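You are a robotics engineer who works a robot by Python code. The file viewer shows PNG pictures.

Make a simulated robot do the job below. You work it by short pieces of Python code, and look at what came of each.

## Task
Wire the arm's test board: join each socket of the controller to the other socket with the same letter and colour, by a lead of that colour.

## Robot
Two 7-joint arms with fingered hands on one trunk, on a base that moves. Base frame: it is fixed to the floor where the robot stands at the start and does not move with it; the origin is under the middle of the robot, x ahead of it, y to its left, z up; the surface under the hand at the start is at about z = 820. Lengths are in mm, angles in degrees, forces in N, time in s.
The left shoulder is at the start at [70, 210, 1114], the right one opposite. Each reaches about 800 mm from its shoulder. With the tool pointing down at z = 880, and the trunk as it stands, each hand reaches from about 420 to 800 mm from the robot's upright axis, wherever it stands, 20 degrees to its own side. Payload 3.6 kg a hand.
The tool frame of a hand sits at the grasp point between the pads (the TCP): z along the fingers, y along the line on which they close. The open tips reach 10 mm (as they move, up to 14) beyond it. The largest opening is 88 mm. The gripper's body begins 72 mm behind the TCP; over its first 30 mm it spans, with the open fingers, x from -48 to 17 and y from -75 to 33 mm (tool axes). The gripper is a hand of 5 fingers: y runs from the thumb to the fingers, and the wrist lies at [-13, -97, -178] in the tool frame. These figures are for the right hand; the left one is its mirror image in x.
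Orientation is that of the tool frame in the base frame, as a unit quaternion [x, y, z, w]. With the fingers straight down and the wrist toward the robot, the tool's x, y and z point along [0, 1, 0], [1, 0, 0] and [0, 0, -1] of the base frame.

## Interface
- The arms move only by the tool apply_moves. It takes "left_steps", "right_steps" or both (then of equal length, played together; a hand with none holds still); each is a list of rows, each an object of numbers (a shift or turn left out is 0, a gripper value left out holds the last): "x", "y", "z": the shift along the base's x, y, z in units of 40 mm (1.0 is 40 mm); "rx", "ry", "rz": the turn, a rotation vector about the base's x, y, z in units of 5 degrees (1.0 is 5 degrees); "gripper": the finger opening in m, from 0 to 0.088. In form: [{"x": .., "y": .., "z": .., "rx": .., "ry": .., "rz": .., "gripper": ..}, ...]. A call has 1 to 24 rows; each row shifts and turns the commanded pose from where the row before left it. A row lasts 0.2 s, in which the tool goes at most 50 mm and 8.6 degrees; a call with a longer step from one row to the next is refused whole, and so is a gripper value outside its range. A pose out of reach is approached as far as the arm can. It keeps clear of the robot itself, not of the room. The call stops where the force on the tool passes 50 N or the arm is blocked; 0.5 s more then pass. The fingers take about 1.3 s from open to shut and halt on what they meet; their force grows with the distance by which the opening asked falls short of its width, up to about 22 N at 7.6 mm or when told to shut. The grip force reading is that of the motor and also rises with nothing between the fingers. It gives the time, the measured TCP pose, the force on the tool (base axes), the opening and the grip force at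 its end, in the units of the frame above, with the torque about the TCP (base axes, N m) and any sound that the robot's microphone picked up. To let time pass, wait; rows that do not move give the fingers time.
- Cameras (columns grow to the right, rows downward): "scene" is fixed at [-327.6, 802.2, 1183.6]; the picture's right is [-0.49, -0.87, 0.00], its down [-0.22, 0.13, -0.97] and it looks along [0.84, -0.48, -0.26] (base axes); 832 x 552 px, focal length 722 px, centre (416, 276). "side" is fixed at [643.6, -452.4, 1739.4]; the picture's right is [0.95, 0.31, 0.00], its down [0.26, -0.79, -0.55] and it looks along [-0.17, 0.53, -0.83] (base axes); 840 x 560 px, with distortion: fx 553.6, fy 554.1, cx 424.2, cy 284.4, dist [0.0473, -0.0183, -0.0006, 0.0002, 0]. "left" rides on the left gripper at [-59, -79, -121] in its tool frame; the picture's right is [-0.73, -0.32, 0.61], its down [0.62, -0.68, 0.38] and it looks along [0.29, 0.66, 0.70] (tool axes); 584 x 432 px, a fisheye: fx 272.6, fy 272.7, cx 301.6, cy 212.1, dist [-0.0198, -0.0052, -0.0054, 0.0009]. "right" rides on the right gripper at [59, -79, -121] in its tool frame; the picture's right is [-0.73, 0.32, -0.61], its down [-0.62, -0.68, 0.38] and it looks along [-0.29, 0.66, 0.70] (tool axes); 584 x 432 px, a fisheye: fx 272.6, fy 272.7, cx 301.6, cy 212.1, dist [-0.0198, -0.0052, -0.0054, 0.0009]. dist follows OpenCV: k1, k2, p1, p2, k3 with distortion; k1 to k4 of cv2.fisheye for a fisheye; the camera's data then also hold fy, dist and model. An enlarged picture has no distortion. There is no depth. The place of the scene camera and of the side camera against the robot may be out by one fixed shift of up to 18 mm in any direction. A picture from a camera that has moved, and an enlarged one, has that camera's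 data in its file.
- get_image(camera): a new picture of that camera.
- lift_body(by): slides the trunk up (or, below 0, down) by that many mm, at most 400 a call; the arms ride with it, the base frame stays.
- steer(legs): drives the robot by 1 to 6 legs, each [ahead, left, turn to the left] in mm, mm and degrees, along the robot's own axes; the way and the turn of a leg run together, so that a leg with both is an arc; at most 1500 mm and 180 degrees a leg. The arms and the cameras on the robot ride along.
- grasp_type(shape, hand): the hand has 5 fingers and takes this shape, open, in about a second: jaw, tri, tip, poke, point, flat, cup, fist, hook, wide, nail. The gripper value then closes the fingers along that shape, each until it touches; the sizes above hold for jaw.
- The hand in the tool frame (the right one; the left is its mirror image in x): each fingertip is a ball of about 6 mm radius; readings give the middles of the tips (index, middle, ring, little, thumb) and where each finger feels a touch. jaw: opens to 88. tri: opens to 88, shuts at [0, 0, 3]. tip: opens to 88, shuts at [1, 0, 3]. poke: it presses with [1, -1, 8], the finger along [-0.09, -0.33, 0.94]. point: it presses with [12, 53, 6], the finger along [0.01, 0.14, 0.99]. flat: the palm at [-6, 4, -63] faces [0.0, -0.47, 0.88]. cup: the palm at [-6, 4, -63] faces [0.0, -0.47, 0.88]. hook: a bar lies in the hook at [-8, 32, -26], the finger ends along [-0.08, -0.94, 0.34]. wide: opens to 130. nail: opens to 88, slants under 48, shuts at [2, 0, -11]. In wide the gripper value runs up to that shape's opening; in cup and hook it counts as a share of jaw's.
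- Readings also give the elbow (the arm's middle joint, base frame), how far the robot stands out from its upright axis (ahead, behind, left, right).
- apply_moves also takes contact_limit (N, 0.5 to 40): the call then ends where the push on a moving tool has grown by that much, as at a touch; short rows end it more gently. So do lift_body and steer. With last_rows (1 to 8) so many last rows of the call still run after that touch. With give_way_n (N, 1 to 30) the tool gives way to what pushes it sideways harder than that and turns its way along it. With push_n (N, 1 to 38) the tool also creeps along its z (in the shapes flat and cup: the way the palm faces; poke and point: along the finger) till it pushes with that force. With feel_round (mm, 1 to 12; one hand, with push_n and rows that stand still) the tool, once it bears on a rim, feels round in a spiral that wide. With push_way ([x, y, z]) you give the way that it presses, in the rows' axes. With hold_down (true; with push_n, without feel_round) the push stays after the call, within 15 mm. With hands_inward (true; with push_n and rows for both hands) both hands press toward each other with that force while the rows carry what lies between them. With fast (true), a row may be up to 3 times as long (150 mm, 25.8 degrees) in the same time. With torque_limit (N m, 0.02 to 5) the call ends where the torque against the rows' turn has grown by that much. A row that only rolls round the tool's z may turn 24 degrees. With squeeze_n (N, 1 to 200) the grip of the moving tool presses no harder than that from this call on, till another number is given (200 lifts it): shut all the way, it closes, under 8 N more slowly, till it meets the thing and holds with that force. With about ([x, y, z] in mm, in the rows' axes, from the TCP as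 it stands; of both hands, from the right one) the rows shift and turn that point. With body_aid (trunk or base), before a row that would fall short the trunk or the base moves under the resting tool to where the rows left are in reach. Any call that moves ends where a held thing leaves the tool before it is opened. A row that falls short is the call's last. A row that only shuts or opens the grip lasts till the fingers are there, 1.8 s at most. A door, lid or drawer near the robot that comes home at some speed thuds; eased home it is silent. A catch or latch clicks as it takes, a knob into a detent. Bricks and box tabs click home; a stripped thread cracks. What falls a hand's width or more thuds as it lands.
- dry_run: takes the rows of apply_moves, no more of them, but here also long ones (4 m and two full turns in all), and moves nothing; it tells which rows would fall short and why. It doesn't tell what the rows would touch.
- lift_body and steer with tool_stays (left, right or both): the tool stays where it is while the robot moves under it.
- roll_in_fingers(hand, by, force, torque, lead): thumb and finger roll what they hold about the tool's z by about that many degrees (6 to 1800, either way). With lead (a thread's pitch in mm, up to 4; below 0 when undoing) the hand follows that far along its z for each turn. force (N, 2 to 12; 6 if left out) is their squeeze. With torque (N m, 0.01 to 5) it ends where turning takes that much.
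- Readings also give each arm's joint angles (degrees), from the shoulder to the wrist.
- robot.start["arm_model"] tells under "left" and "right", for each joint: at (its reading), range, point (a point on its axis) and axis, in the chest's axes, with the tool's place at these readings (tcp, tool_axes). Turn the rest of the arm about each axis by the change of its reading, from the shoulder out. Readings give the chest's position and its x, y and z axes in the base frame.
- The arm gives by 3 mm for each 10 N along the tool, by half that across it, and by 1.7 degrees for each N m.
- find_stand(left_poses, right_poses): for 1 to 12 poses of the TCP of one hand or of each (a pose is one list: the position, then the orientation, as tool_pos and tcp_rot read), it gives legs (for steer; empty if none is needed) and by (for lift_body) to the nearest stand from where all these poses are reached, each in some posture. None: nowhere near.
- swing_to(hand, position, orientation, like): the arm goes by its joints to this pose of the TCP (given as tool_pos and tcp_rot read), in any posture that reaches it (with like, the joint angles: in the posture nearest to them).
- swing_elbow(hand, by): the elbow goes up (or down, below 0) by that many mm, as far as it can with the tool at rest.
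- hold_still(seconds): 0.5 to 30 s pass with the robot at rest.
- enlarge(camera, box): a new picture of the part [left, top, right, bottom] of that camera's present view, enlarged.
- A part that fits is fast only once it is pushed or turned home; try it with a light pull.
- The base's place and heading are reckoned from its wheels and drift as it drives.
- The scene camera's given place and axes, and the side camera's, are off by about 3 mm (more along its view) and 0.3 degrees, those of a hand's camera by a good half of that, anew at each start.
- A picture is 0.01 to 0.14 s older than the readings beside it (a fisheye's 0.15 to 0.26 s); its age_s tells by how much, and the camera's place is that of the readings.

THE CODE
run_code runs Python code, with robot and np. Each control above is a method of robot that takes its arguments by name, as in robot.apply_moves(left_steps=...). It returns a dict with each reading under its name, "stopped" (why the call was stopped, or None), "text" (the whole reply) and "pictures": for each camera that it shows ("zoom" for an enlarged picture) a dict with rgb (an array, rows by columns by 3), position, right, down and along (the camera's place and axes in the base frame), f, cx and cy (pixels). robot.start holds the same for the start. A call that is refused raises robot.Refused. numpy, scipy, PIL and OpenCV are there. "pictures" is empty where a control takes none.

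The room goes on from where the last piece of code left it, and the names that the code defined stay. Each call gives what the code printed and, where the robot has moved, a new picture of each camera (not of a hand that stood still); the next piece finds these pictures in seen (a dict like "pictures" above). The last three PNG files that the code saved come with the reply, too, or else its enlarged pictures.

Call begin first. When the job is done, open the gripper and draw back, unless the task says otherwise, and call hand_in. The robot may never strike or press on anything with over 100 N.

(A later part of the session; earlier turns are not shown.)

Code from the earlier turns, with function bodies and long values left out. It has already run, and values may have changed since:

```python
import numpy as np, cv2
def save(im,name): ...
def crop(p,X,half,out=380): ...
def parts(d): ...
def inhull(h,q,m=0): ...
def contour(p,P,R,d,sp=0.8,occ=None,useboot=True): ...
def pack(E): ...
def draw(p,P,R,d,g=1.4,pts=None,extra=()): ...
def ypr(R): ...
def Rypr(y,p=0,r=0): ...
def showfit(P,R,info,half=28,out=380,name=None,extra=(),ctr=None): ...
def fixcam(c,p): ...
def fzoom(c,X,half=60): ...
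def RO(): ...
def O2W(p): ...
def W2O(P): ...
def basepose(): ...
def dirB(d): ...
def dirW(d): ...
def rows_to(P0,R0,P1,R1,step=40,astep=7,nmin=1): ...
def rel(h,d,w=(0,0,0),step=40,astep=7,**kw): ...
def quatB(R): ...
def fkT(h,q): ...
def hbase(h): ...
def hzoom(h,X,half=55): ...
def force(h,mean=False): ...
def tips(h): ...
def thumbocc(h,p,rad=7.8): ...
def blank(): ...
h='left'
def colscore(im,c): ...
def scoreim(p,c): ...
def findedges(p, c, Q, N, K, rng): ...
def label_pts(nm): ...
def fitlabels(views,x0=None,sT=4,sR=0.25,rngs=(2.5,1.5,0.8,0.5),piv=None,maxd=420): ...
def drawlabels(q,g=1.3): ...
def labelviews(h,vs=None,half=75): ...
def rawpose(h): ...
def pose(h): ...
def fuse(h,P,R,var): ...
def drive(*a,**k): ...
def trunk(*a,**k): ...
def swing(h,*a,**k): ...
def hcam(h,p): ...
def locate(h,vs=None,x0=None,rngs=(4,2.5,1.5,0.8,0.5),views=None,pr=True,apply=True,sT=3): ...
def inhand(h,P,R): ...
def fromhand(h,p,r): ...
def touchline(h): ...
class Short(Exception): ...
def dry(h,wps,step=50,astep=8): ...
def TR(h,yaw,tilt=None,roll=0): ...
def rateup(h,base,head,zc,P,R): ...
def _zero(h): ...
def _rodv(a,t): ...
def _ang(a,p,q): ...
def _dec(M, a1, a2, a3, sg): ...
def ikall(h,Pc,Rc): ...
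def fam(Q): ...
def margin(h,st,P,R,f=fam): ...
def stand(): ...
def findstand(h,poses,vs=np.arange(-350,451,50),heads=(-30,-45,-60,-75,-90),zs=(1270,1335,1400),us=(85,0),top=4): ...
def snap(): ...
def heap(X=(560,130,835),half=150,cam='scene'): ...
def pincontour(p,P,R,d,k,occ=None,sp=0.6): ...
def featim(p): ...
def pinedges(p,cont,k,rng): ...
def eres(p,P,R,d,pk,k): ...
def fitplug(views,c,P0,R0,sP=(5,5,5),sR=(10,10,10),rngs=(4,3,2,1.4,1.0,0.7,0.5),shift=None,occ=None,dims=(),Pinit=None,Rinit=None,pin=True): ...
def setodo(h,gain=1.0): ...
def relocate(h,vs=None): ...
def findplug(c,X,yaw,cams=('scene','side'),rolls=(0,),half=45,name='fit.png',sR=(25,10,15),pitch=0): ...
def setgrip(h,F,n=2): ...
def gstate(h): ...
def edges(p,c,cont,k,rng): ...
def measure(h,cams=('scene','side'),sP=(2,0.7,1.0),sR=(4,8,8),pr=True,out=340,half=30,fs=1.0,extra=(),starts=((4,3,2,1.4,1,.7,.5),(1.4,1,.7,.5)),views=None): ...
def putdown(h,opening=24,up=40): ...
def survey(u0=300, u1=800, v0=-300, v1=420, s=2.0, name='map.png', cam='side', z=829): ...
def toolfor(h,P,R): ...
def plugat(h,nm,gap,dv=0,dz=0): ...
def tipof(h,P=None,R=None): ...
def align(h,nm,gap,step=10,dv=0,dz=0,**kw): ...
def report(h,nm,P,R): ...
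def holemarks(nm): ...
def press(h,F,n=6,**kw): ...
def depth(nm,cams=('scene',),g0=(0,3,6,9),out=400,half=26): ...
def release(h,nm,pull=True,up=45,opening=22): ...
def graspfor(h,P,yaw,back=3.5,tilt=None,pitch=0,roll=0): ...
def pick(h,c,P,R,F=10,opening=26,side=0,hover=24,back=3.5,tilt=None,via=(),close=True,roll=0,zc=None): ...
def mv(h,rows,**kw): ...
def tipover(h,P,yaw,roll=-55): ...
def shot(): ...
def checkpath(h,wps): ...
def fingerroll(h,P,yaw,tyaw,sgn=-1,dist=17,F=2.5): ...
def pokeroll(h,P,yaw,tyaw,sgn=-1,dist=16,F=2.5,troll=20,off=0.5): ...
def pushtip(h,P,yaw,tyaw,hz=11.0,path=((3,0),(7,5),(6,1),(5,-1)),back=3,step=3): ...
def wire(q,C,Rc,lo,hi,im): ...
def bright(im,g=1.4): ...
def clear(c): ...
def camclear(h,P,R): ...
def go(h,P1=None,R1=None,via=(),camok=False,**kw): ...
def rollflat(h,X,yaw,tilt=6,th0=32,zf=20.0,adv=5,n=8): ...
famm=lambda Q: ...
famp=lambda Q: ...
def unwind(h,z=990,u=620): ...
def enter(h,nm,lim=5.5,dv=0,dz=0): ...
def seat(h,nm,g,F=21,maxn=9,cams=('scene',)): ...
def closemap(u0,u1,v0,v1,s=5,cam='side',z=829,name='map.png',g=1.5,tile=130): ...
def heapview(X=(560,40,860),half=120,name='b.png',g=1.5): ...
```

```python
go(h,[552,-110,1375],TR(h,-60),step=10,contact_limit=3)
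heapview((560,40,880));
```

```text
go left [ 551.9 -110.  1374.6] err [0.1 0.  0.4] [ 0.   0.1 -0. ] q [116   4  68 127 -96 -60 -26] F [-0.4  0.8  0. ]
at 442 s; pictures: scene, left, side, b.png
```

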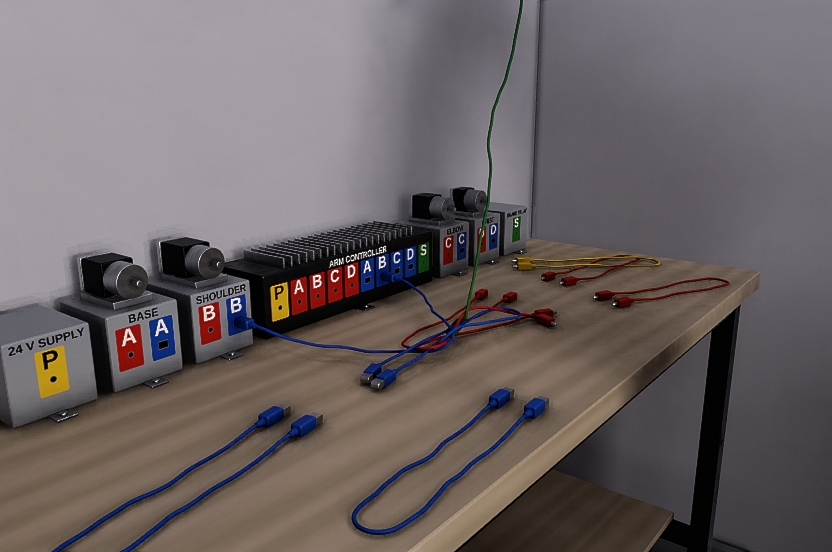

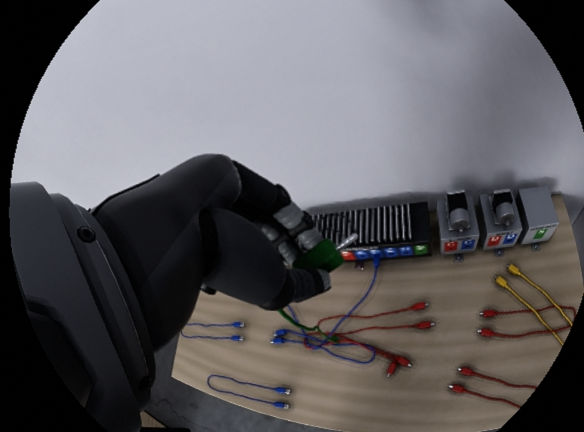

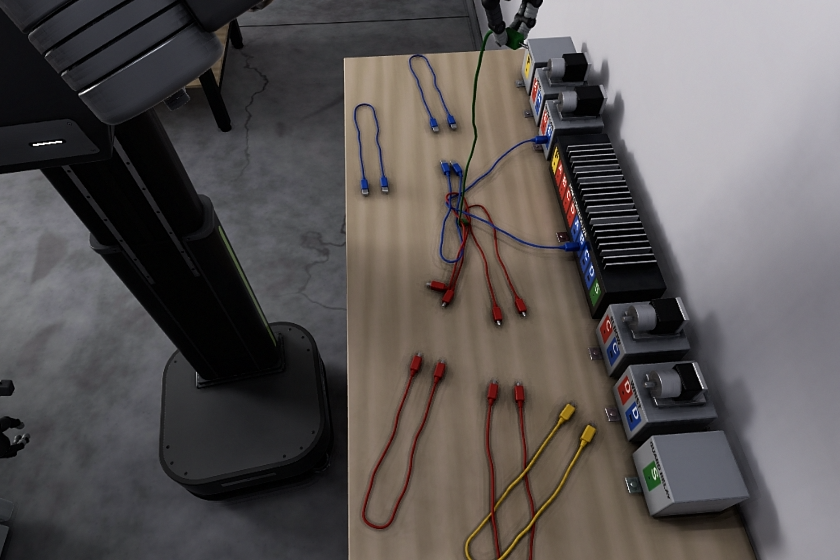

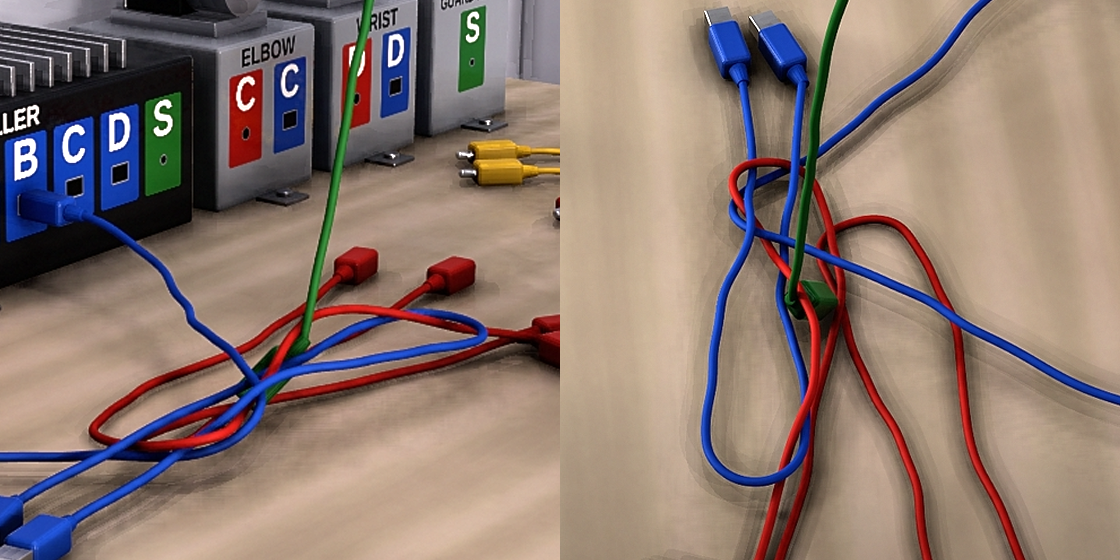

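```python
go(h,[500,-125,1410],TR(h,-55),step=8,contact_limit=3)
heapview((550,20,880));
```

```text
go left [ 500.1 -125.2 1409.4] err [-0.1  0.2  0.6] [-0.1 -0.   0.2] q [ 106   -1   54  131 -103  -74  -19] F [-0.1  0.6 -0.1]
at 446 s; pictures: scene, left, side, b.png
```

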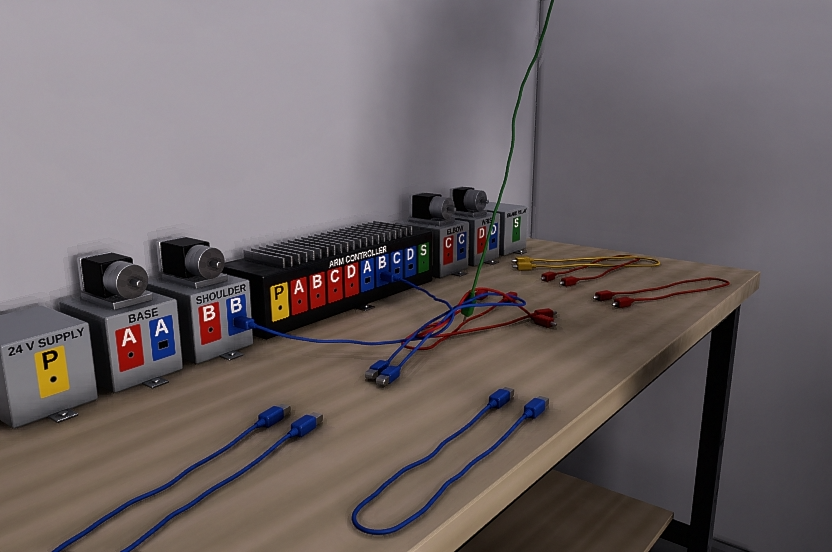

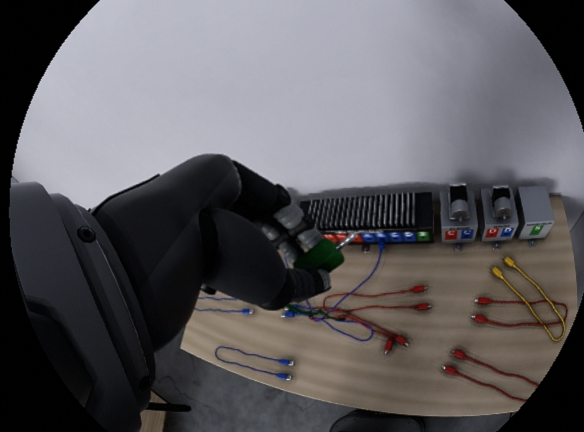

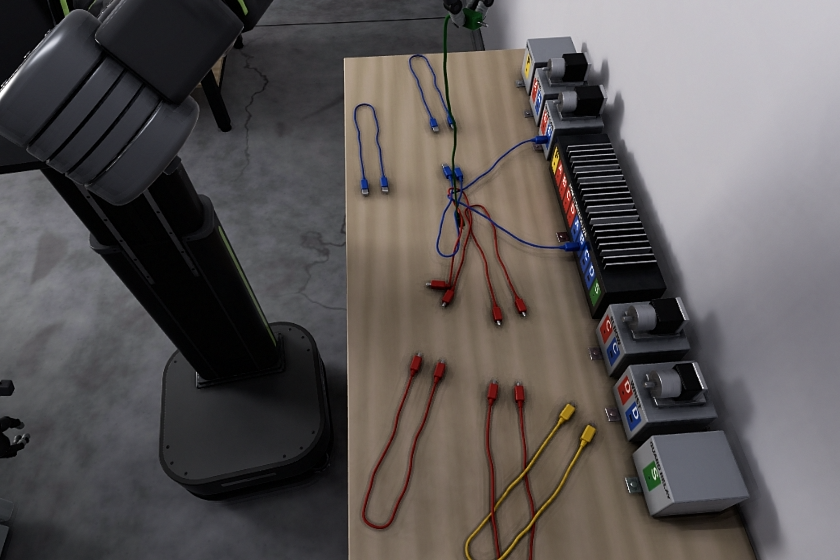

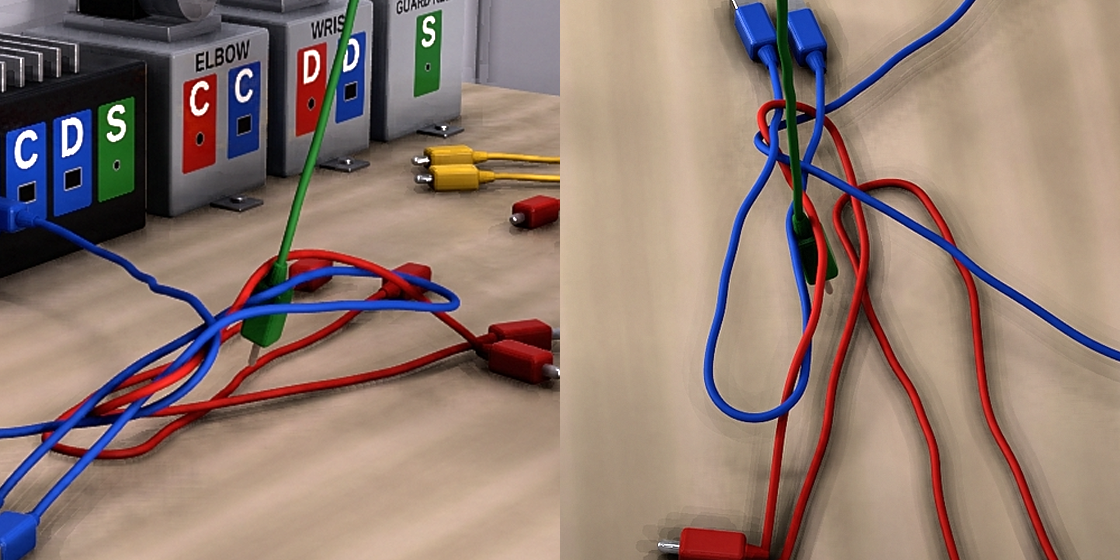

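```python
go(h,[510,-135,1445],TR(h,-55),step=12,contact_limit=3)
heapview((550,20,890));
```

```text
go left [ 509.4 -134.8 1445.2] err [ 0.6 -0.2 -0.2] [ 0.1  0.  -0. ] q [ 109   -1   52  123 -108  -76  -13] F [ 0.7  0.2 -0.9]
at 449 s; pictures: scene, left, side, b.png
```

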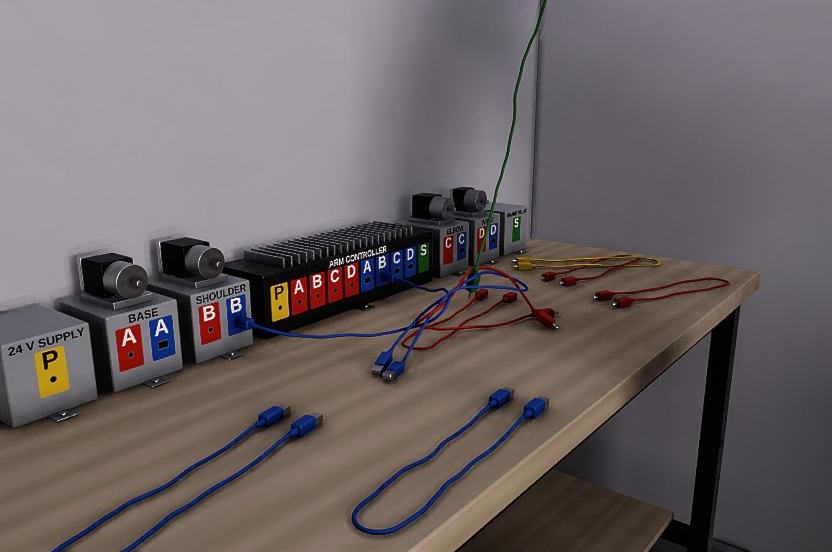

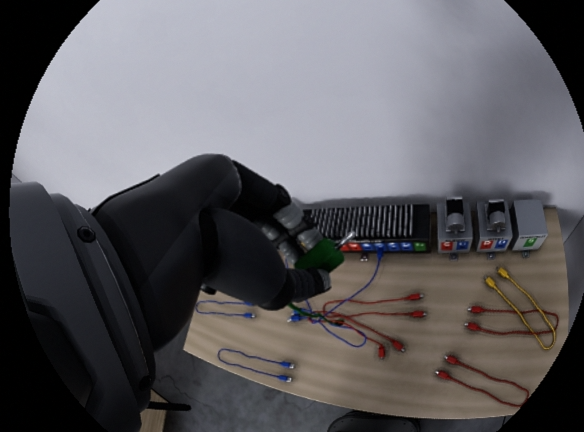

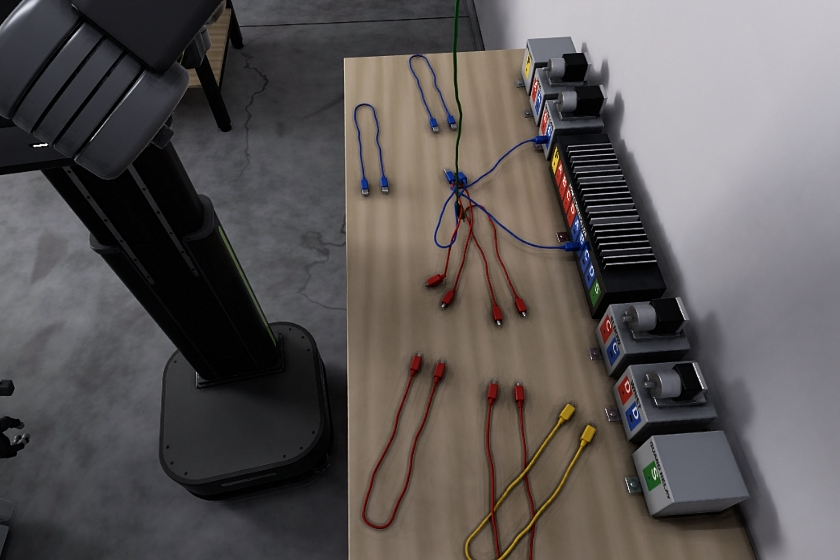

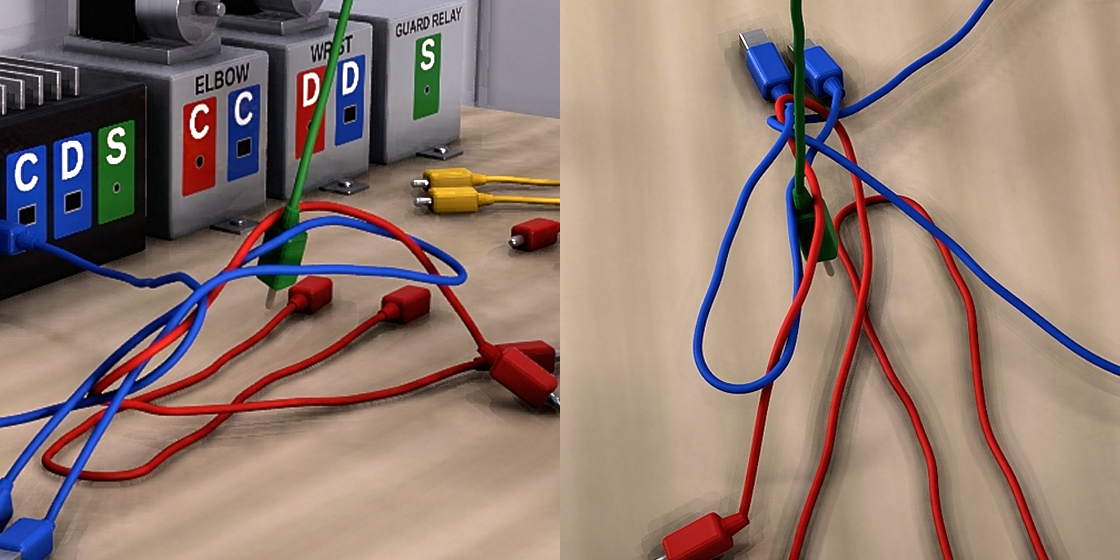

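```python
go(h,[650,-135,1435],TR(h,-55),step=30)
heapview((560,10,890),name='a.png')
go(h,[650,-135,1435],TR(h,20),astep=8)
heapview((560,10,890));
```

```text
go left [ 650.3 -135.2 1435.1] err [-0.3  0.2 -0.1] [ 0.1  0.  -0. ] q [ 115   17   64   96 -103  -68   -2] F [ 0.2  0.5 -0.4]
Traceback (most recent call last):
  File "code99", line 3, in <module>
    go(h,[650,-135,1435],TR(h,20),astep=8)
    ~~^^^^^^^^^^^^^^^^^^^^^^^^^^^^^^^^^^^^
Short: left hand would fall short: row 9, 10 (row 9: joint 5, 6 at its end (1 is at the shoulder); short by 1.0 mm and 6.0 degrees; no clear posture reaches the last pose from here; it does with the base 100.0 mm ahead and 0.0 to the left; it does with the tool turned by [10.0, -11.0, 0.0] degrees about the base axes; with body_aid the robot looks for a place from which the rows are in reach) [10 rows]
at 452 s; pictures: scene, left, side, a.png
```

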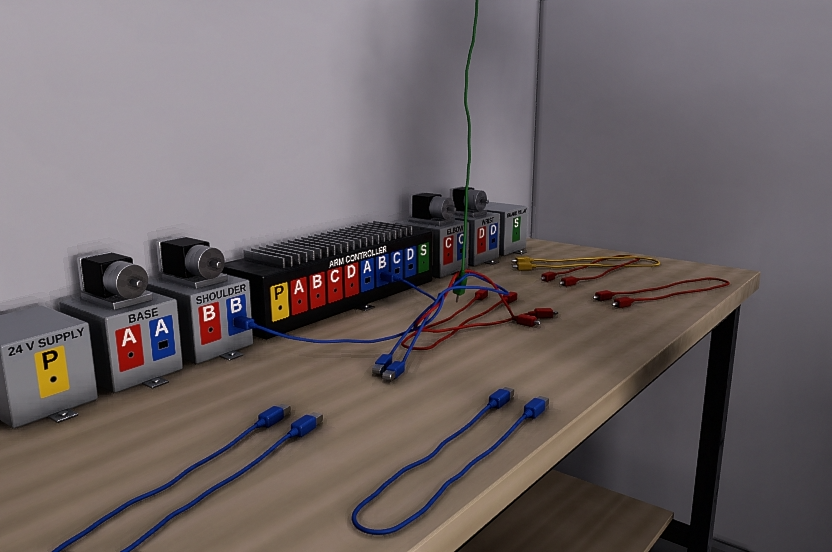

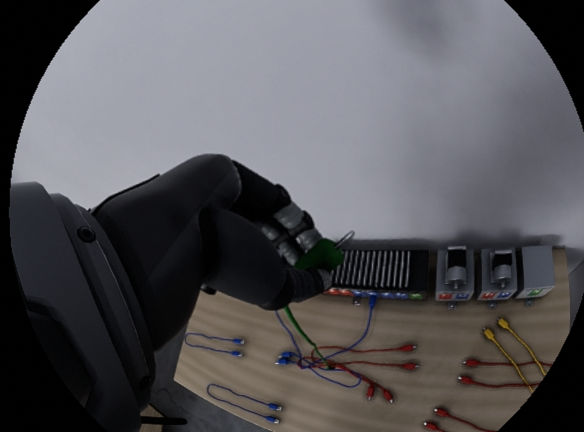

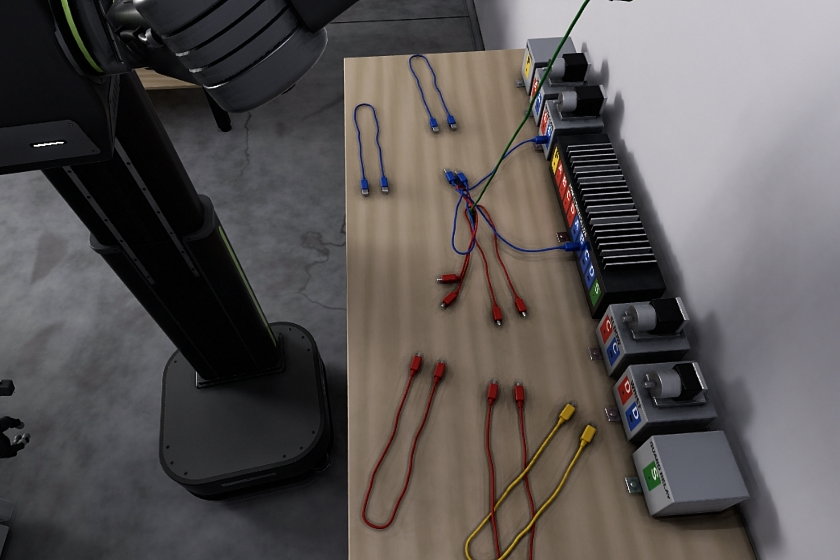

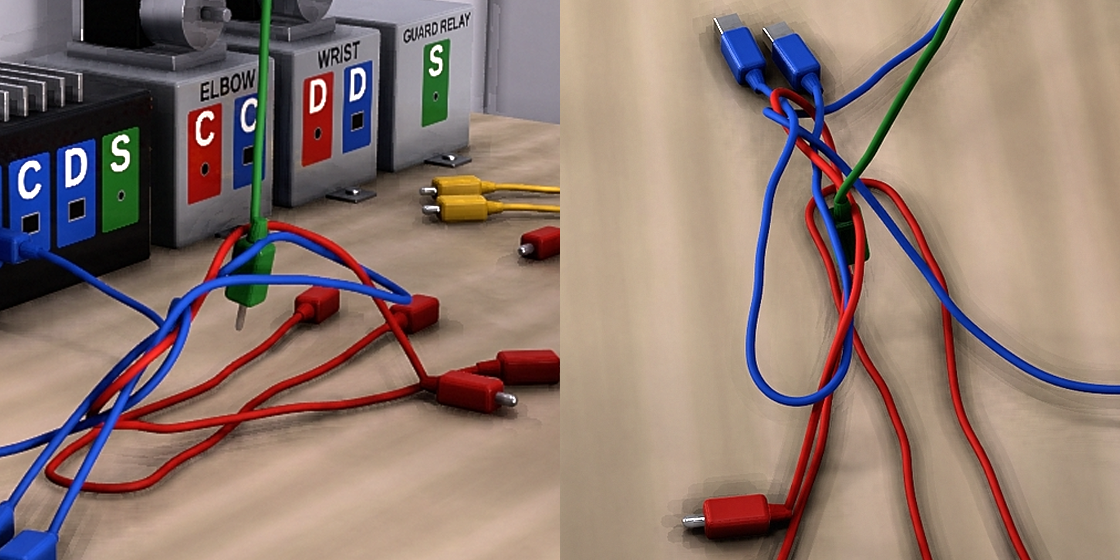

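```python
go(h,[660,-135,1437],TR(h,-10),astep=8.5)
go(h,[660,-135,1437],TR(h,-80),astep=8.5)
heapview((560,10,890),name='a.png')
def shake(h,d,n=3):
    rows=[]
    for i in range(n): rows+=rows_to(np.zeros(3),np.eye(3),np.array(d,float),np.eye(3),50,8)+rows_to(np.zeros(3),np.eye(3),-np.array(d,float),np.eye(3),50,8)
    return mv(h,rows)
shake(h,[0,0,-25],3)
heapview((560,10,890));
```

```text
go left [ 660.  -134.6 1437.2] err [ 0.  -0.4 -0.2] [-0.  0. -0.] q [ 113   21   67   77 -133  -78   60] F [-0.4  0.7 -0.8]
go left [ 659.9 -134.3 1437.7] err [ 0.1 -0.7 -0.7] [-0.  -0.   0.1] q [ 152   13   85   95 -126  -44  -20] F [ 0.4  0.2 -0.6]
at 459 s; pictures: scene, left, side, a.png, b.png
```

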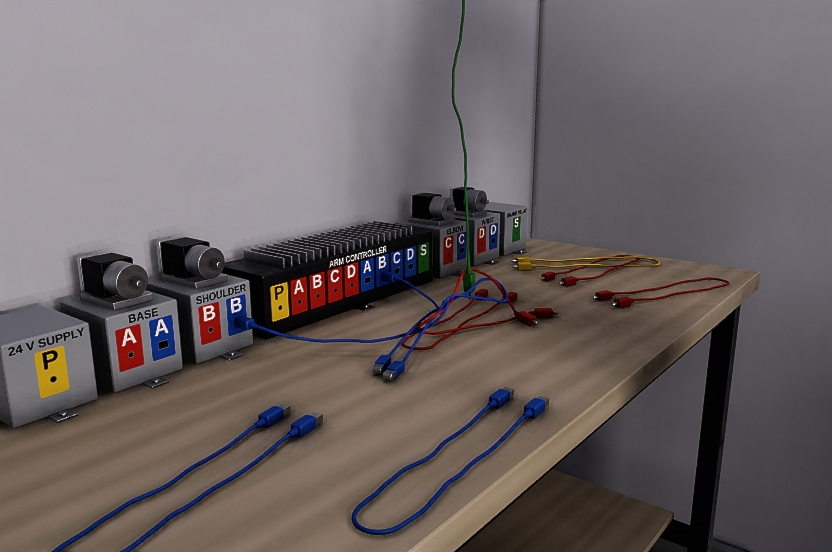

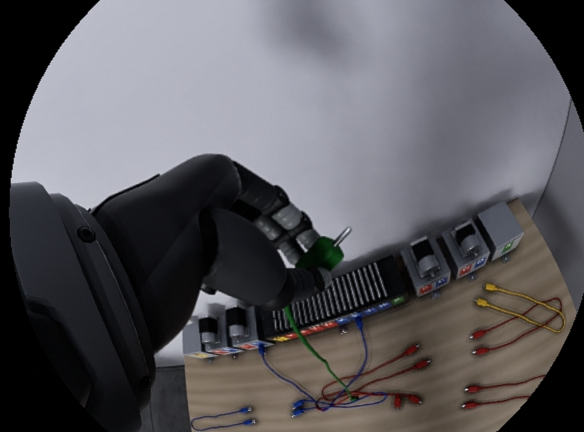

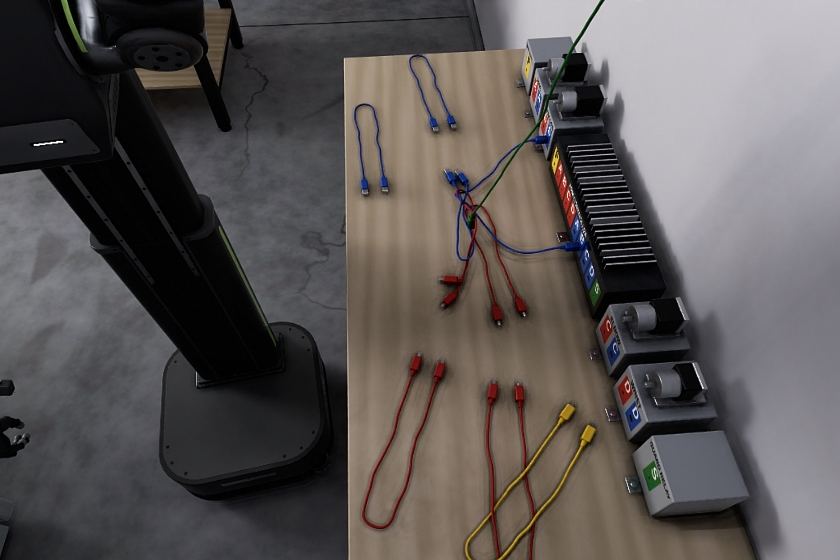

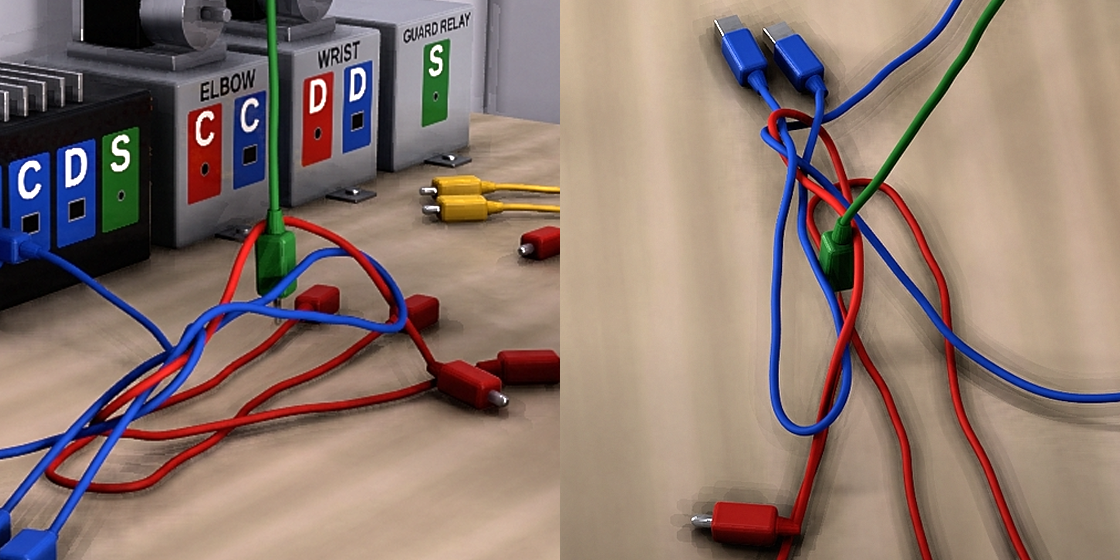

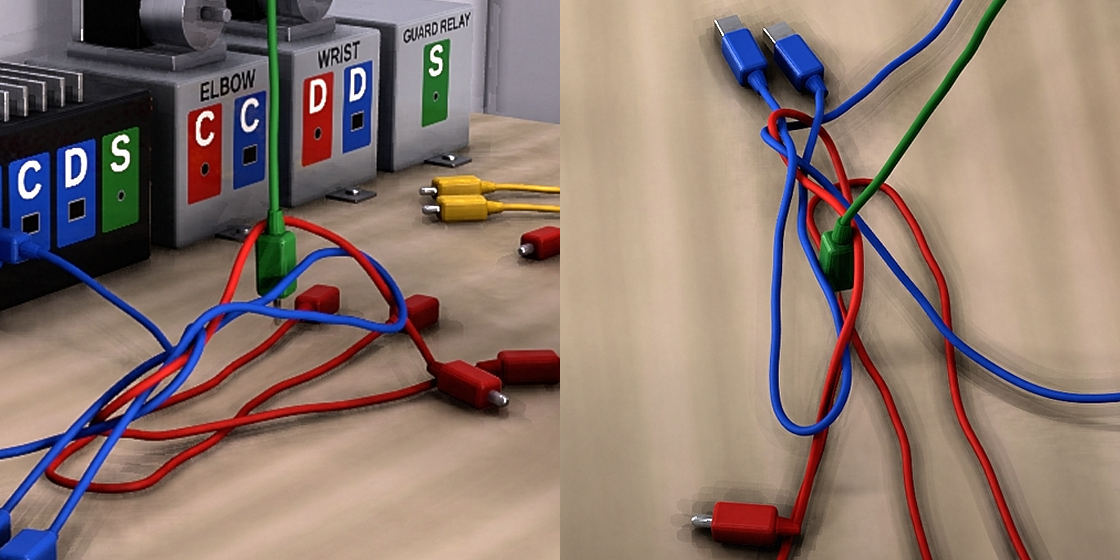

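```python
go(h,[560,-135,1440],TR(h,-30),astep=8.5,step=45)
heapview((560,10,890),name='a.png')
go(h,[560,-120,1465],TR(h,-85),astep=8.5)
heapview((560,10,890));
```

```text
go left [ 557.9 -134.8 1440.6] err [ 2.1 -0.2 -0.6] [-0.1  0.  -0.2] q [ 117   -2   67  110 -131  -63   31] F [-0.4  1.1 -0.1]
go left [ 560.3 -120.  1464.5] err [-0.3 -0.   0.5] [0.1 0.  0.2] q [ 142    1   68  112 -112  -61  -39] F [ 0.5 -0.  -1. ]
at 464 s; pictures: scene, left, side, a.png, b.png
```

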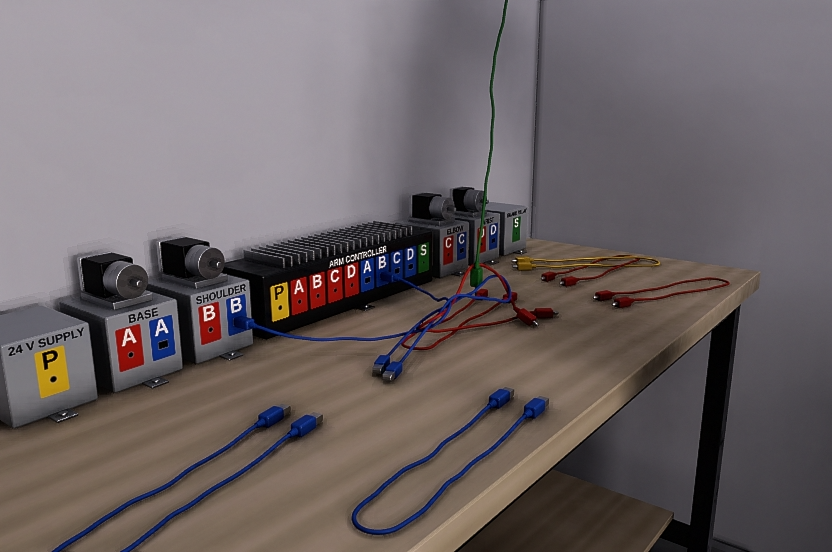

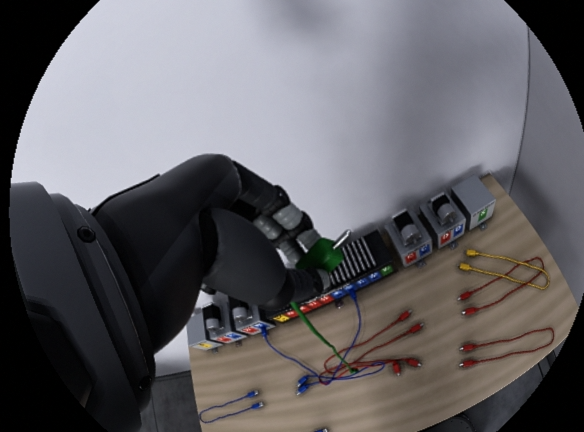

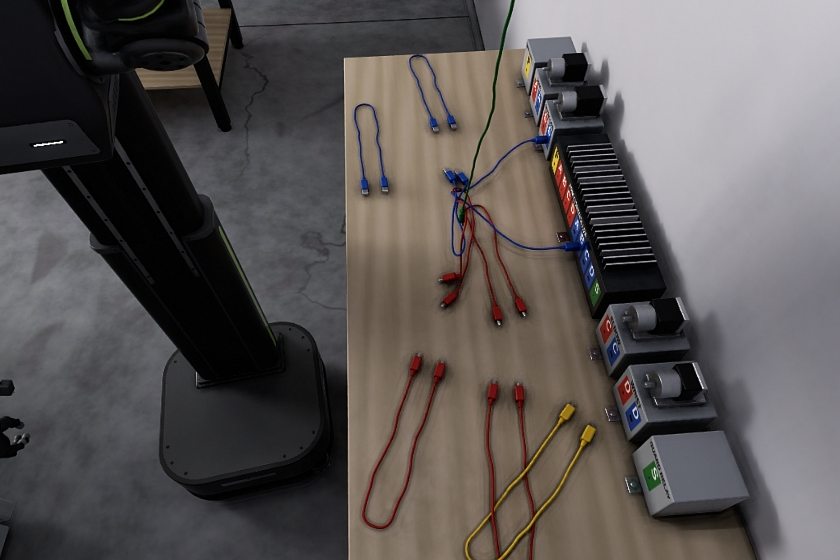

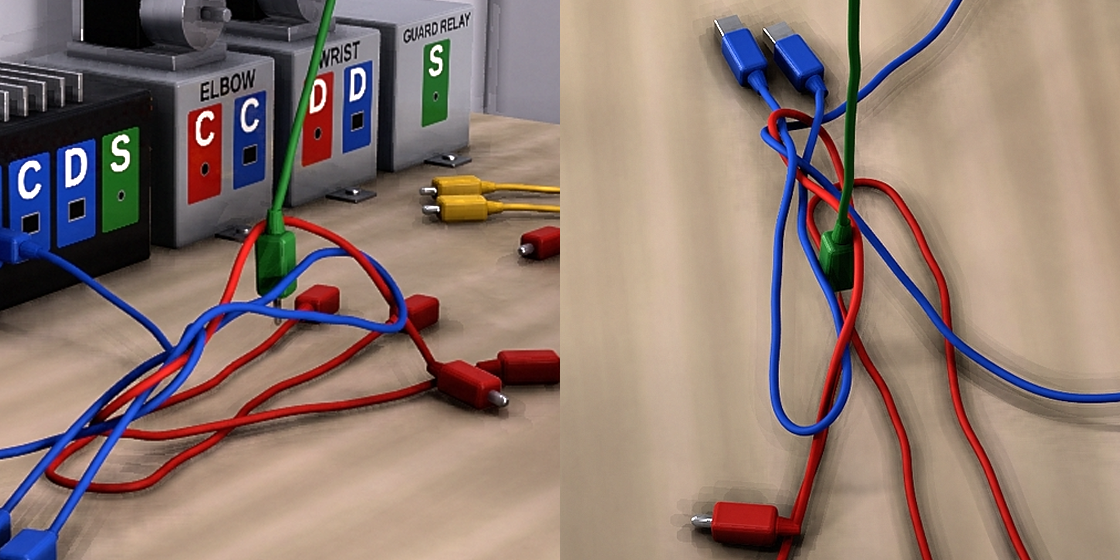

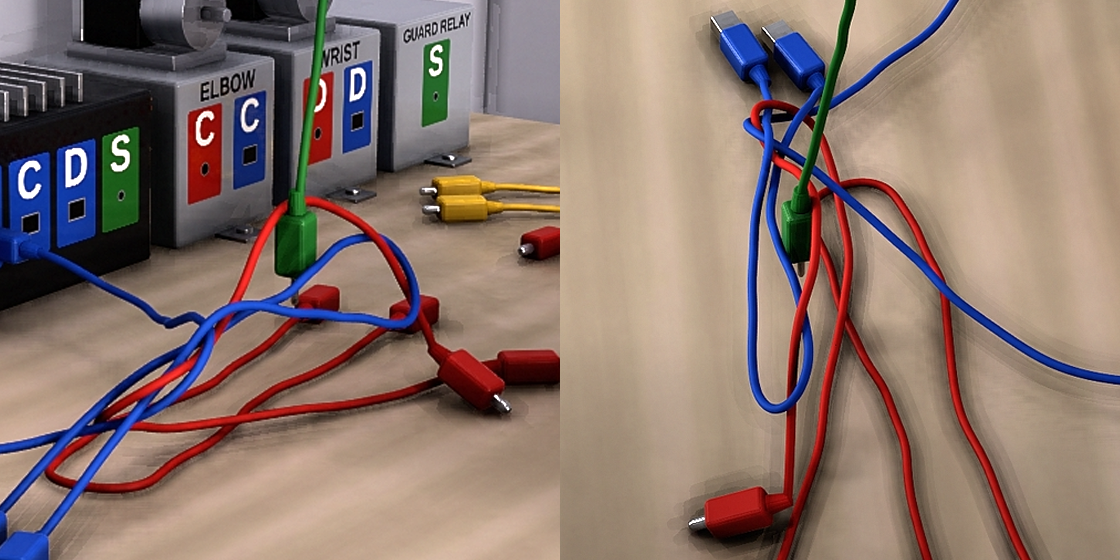

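```python
go(h,[500,-90,1430],TR(h,-60),step=15)
heapview((550,10,890),half=80);
```

```text
go left [ 499.9  -89.7 1430.3] err [ 0.1 -0.3 -0.3] [-0.  0. -0.] q [ 121   -2   56  129 -108  -66  -28] F [-0.5  0.2 -0.1]
at 470 s; pictures: scene, left, side, b.png
```

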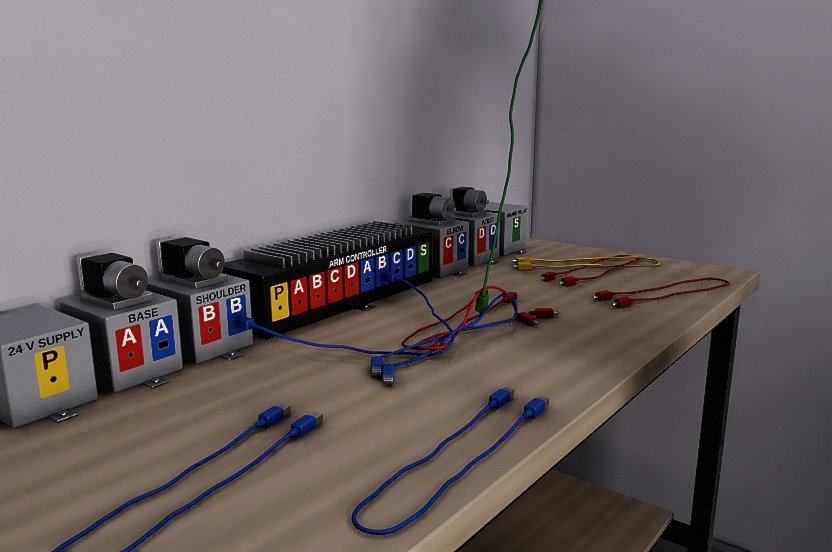

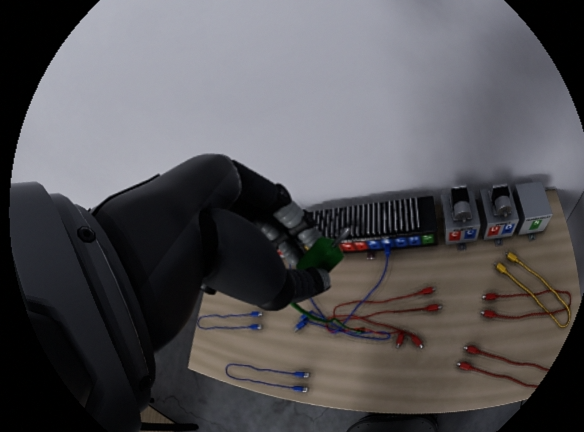

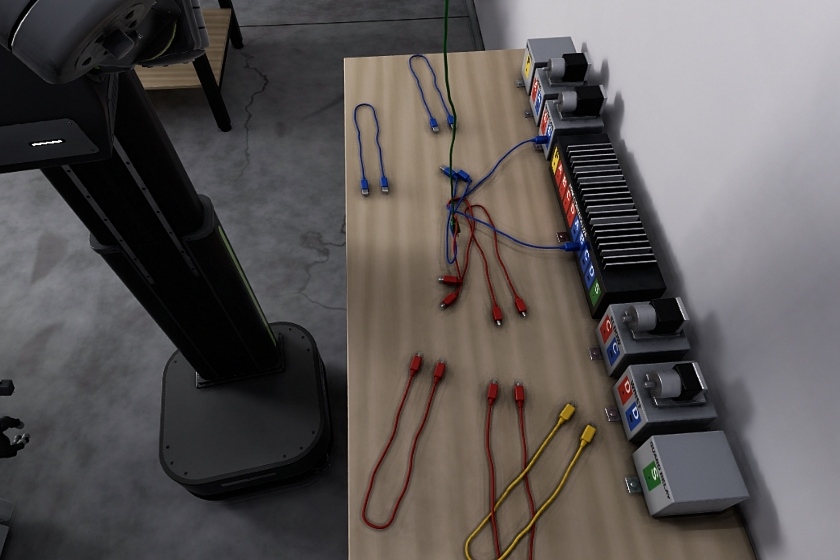

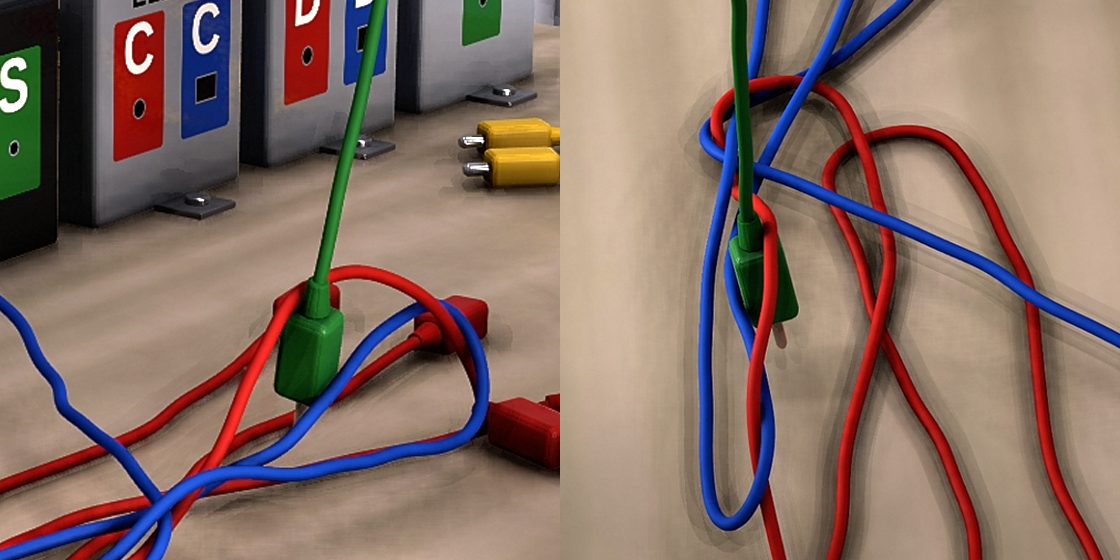

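```python
go(h,[700,-70,1400],TR(h,-60),via=[([560,-80,1405],TR(h,-60))],step=20)
heapview((580,0,870),half=90);
```

```text
go left [ 700.6  -70.1 1398.8] err [-0.6  0.1  1.2] [-0.  -0.1  0. ] q [123  29  68  90 -99 -60 -14] F [-0.6  0.3 -0.3]
at 473 s; pictures: scene, left, side, b.png
```

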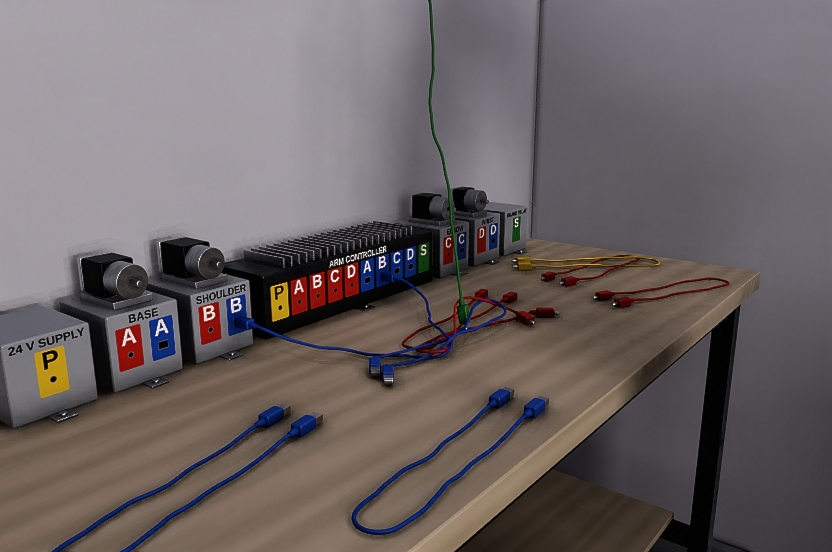

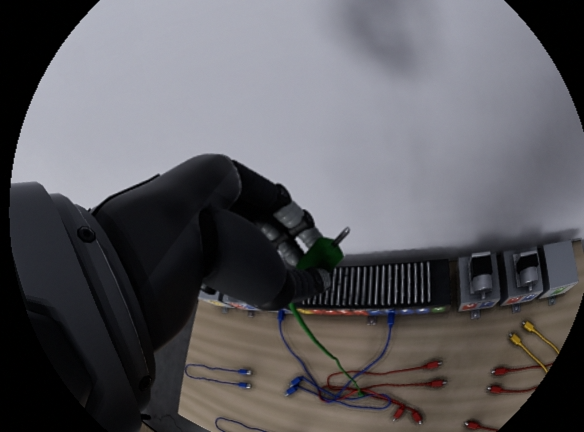

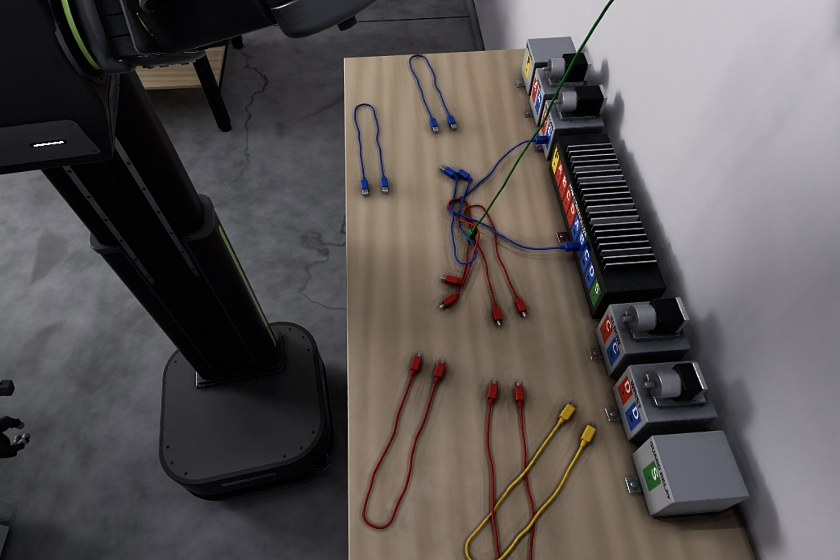

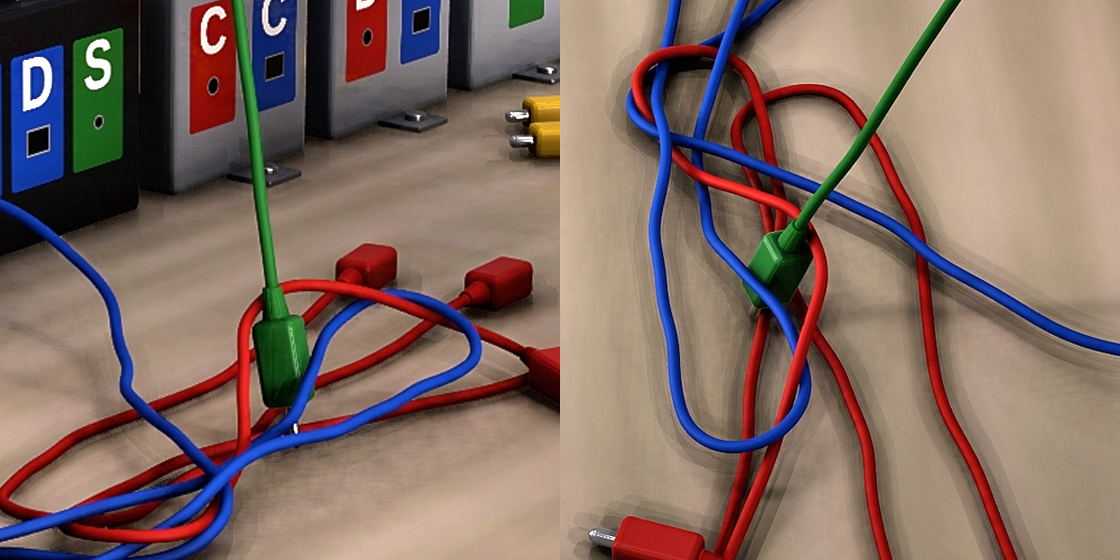

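```python
go(h,[520,-40,1425],TR(h,-60),step=20)
heapview((560,0,870),half=80,name='a.png')
go(h,[520,-40,1470],TR(h,-60),step=15)
heapview((560,0,880),half=80);
```

```text
go left [ 521.   -40.5 1425.1] err [-1.   0.5 -0.1] [ 0.1 -0.1 -0. ] q [ 126    8   55  126 -104  -64  -36] F [ 0.  -0.2 -0.1]
go left [ 520.3  -40.6 1470. ] err [-0.3  0.6  0. ] [ 0. -0. -0.] q [ 128    7   49  119 -110  -70  -31] F [ 0.3 -0.5 -0.1]
at 478 s; pictures: scene, left, side, a.png, b.png
```

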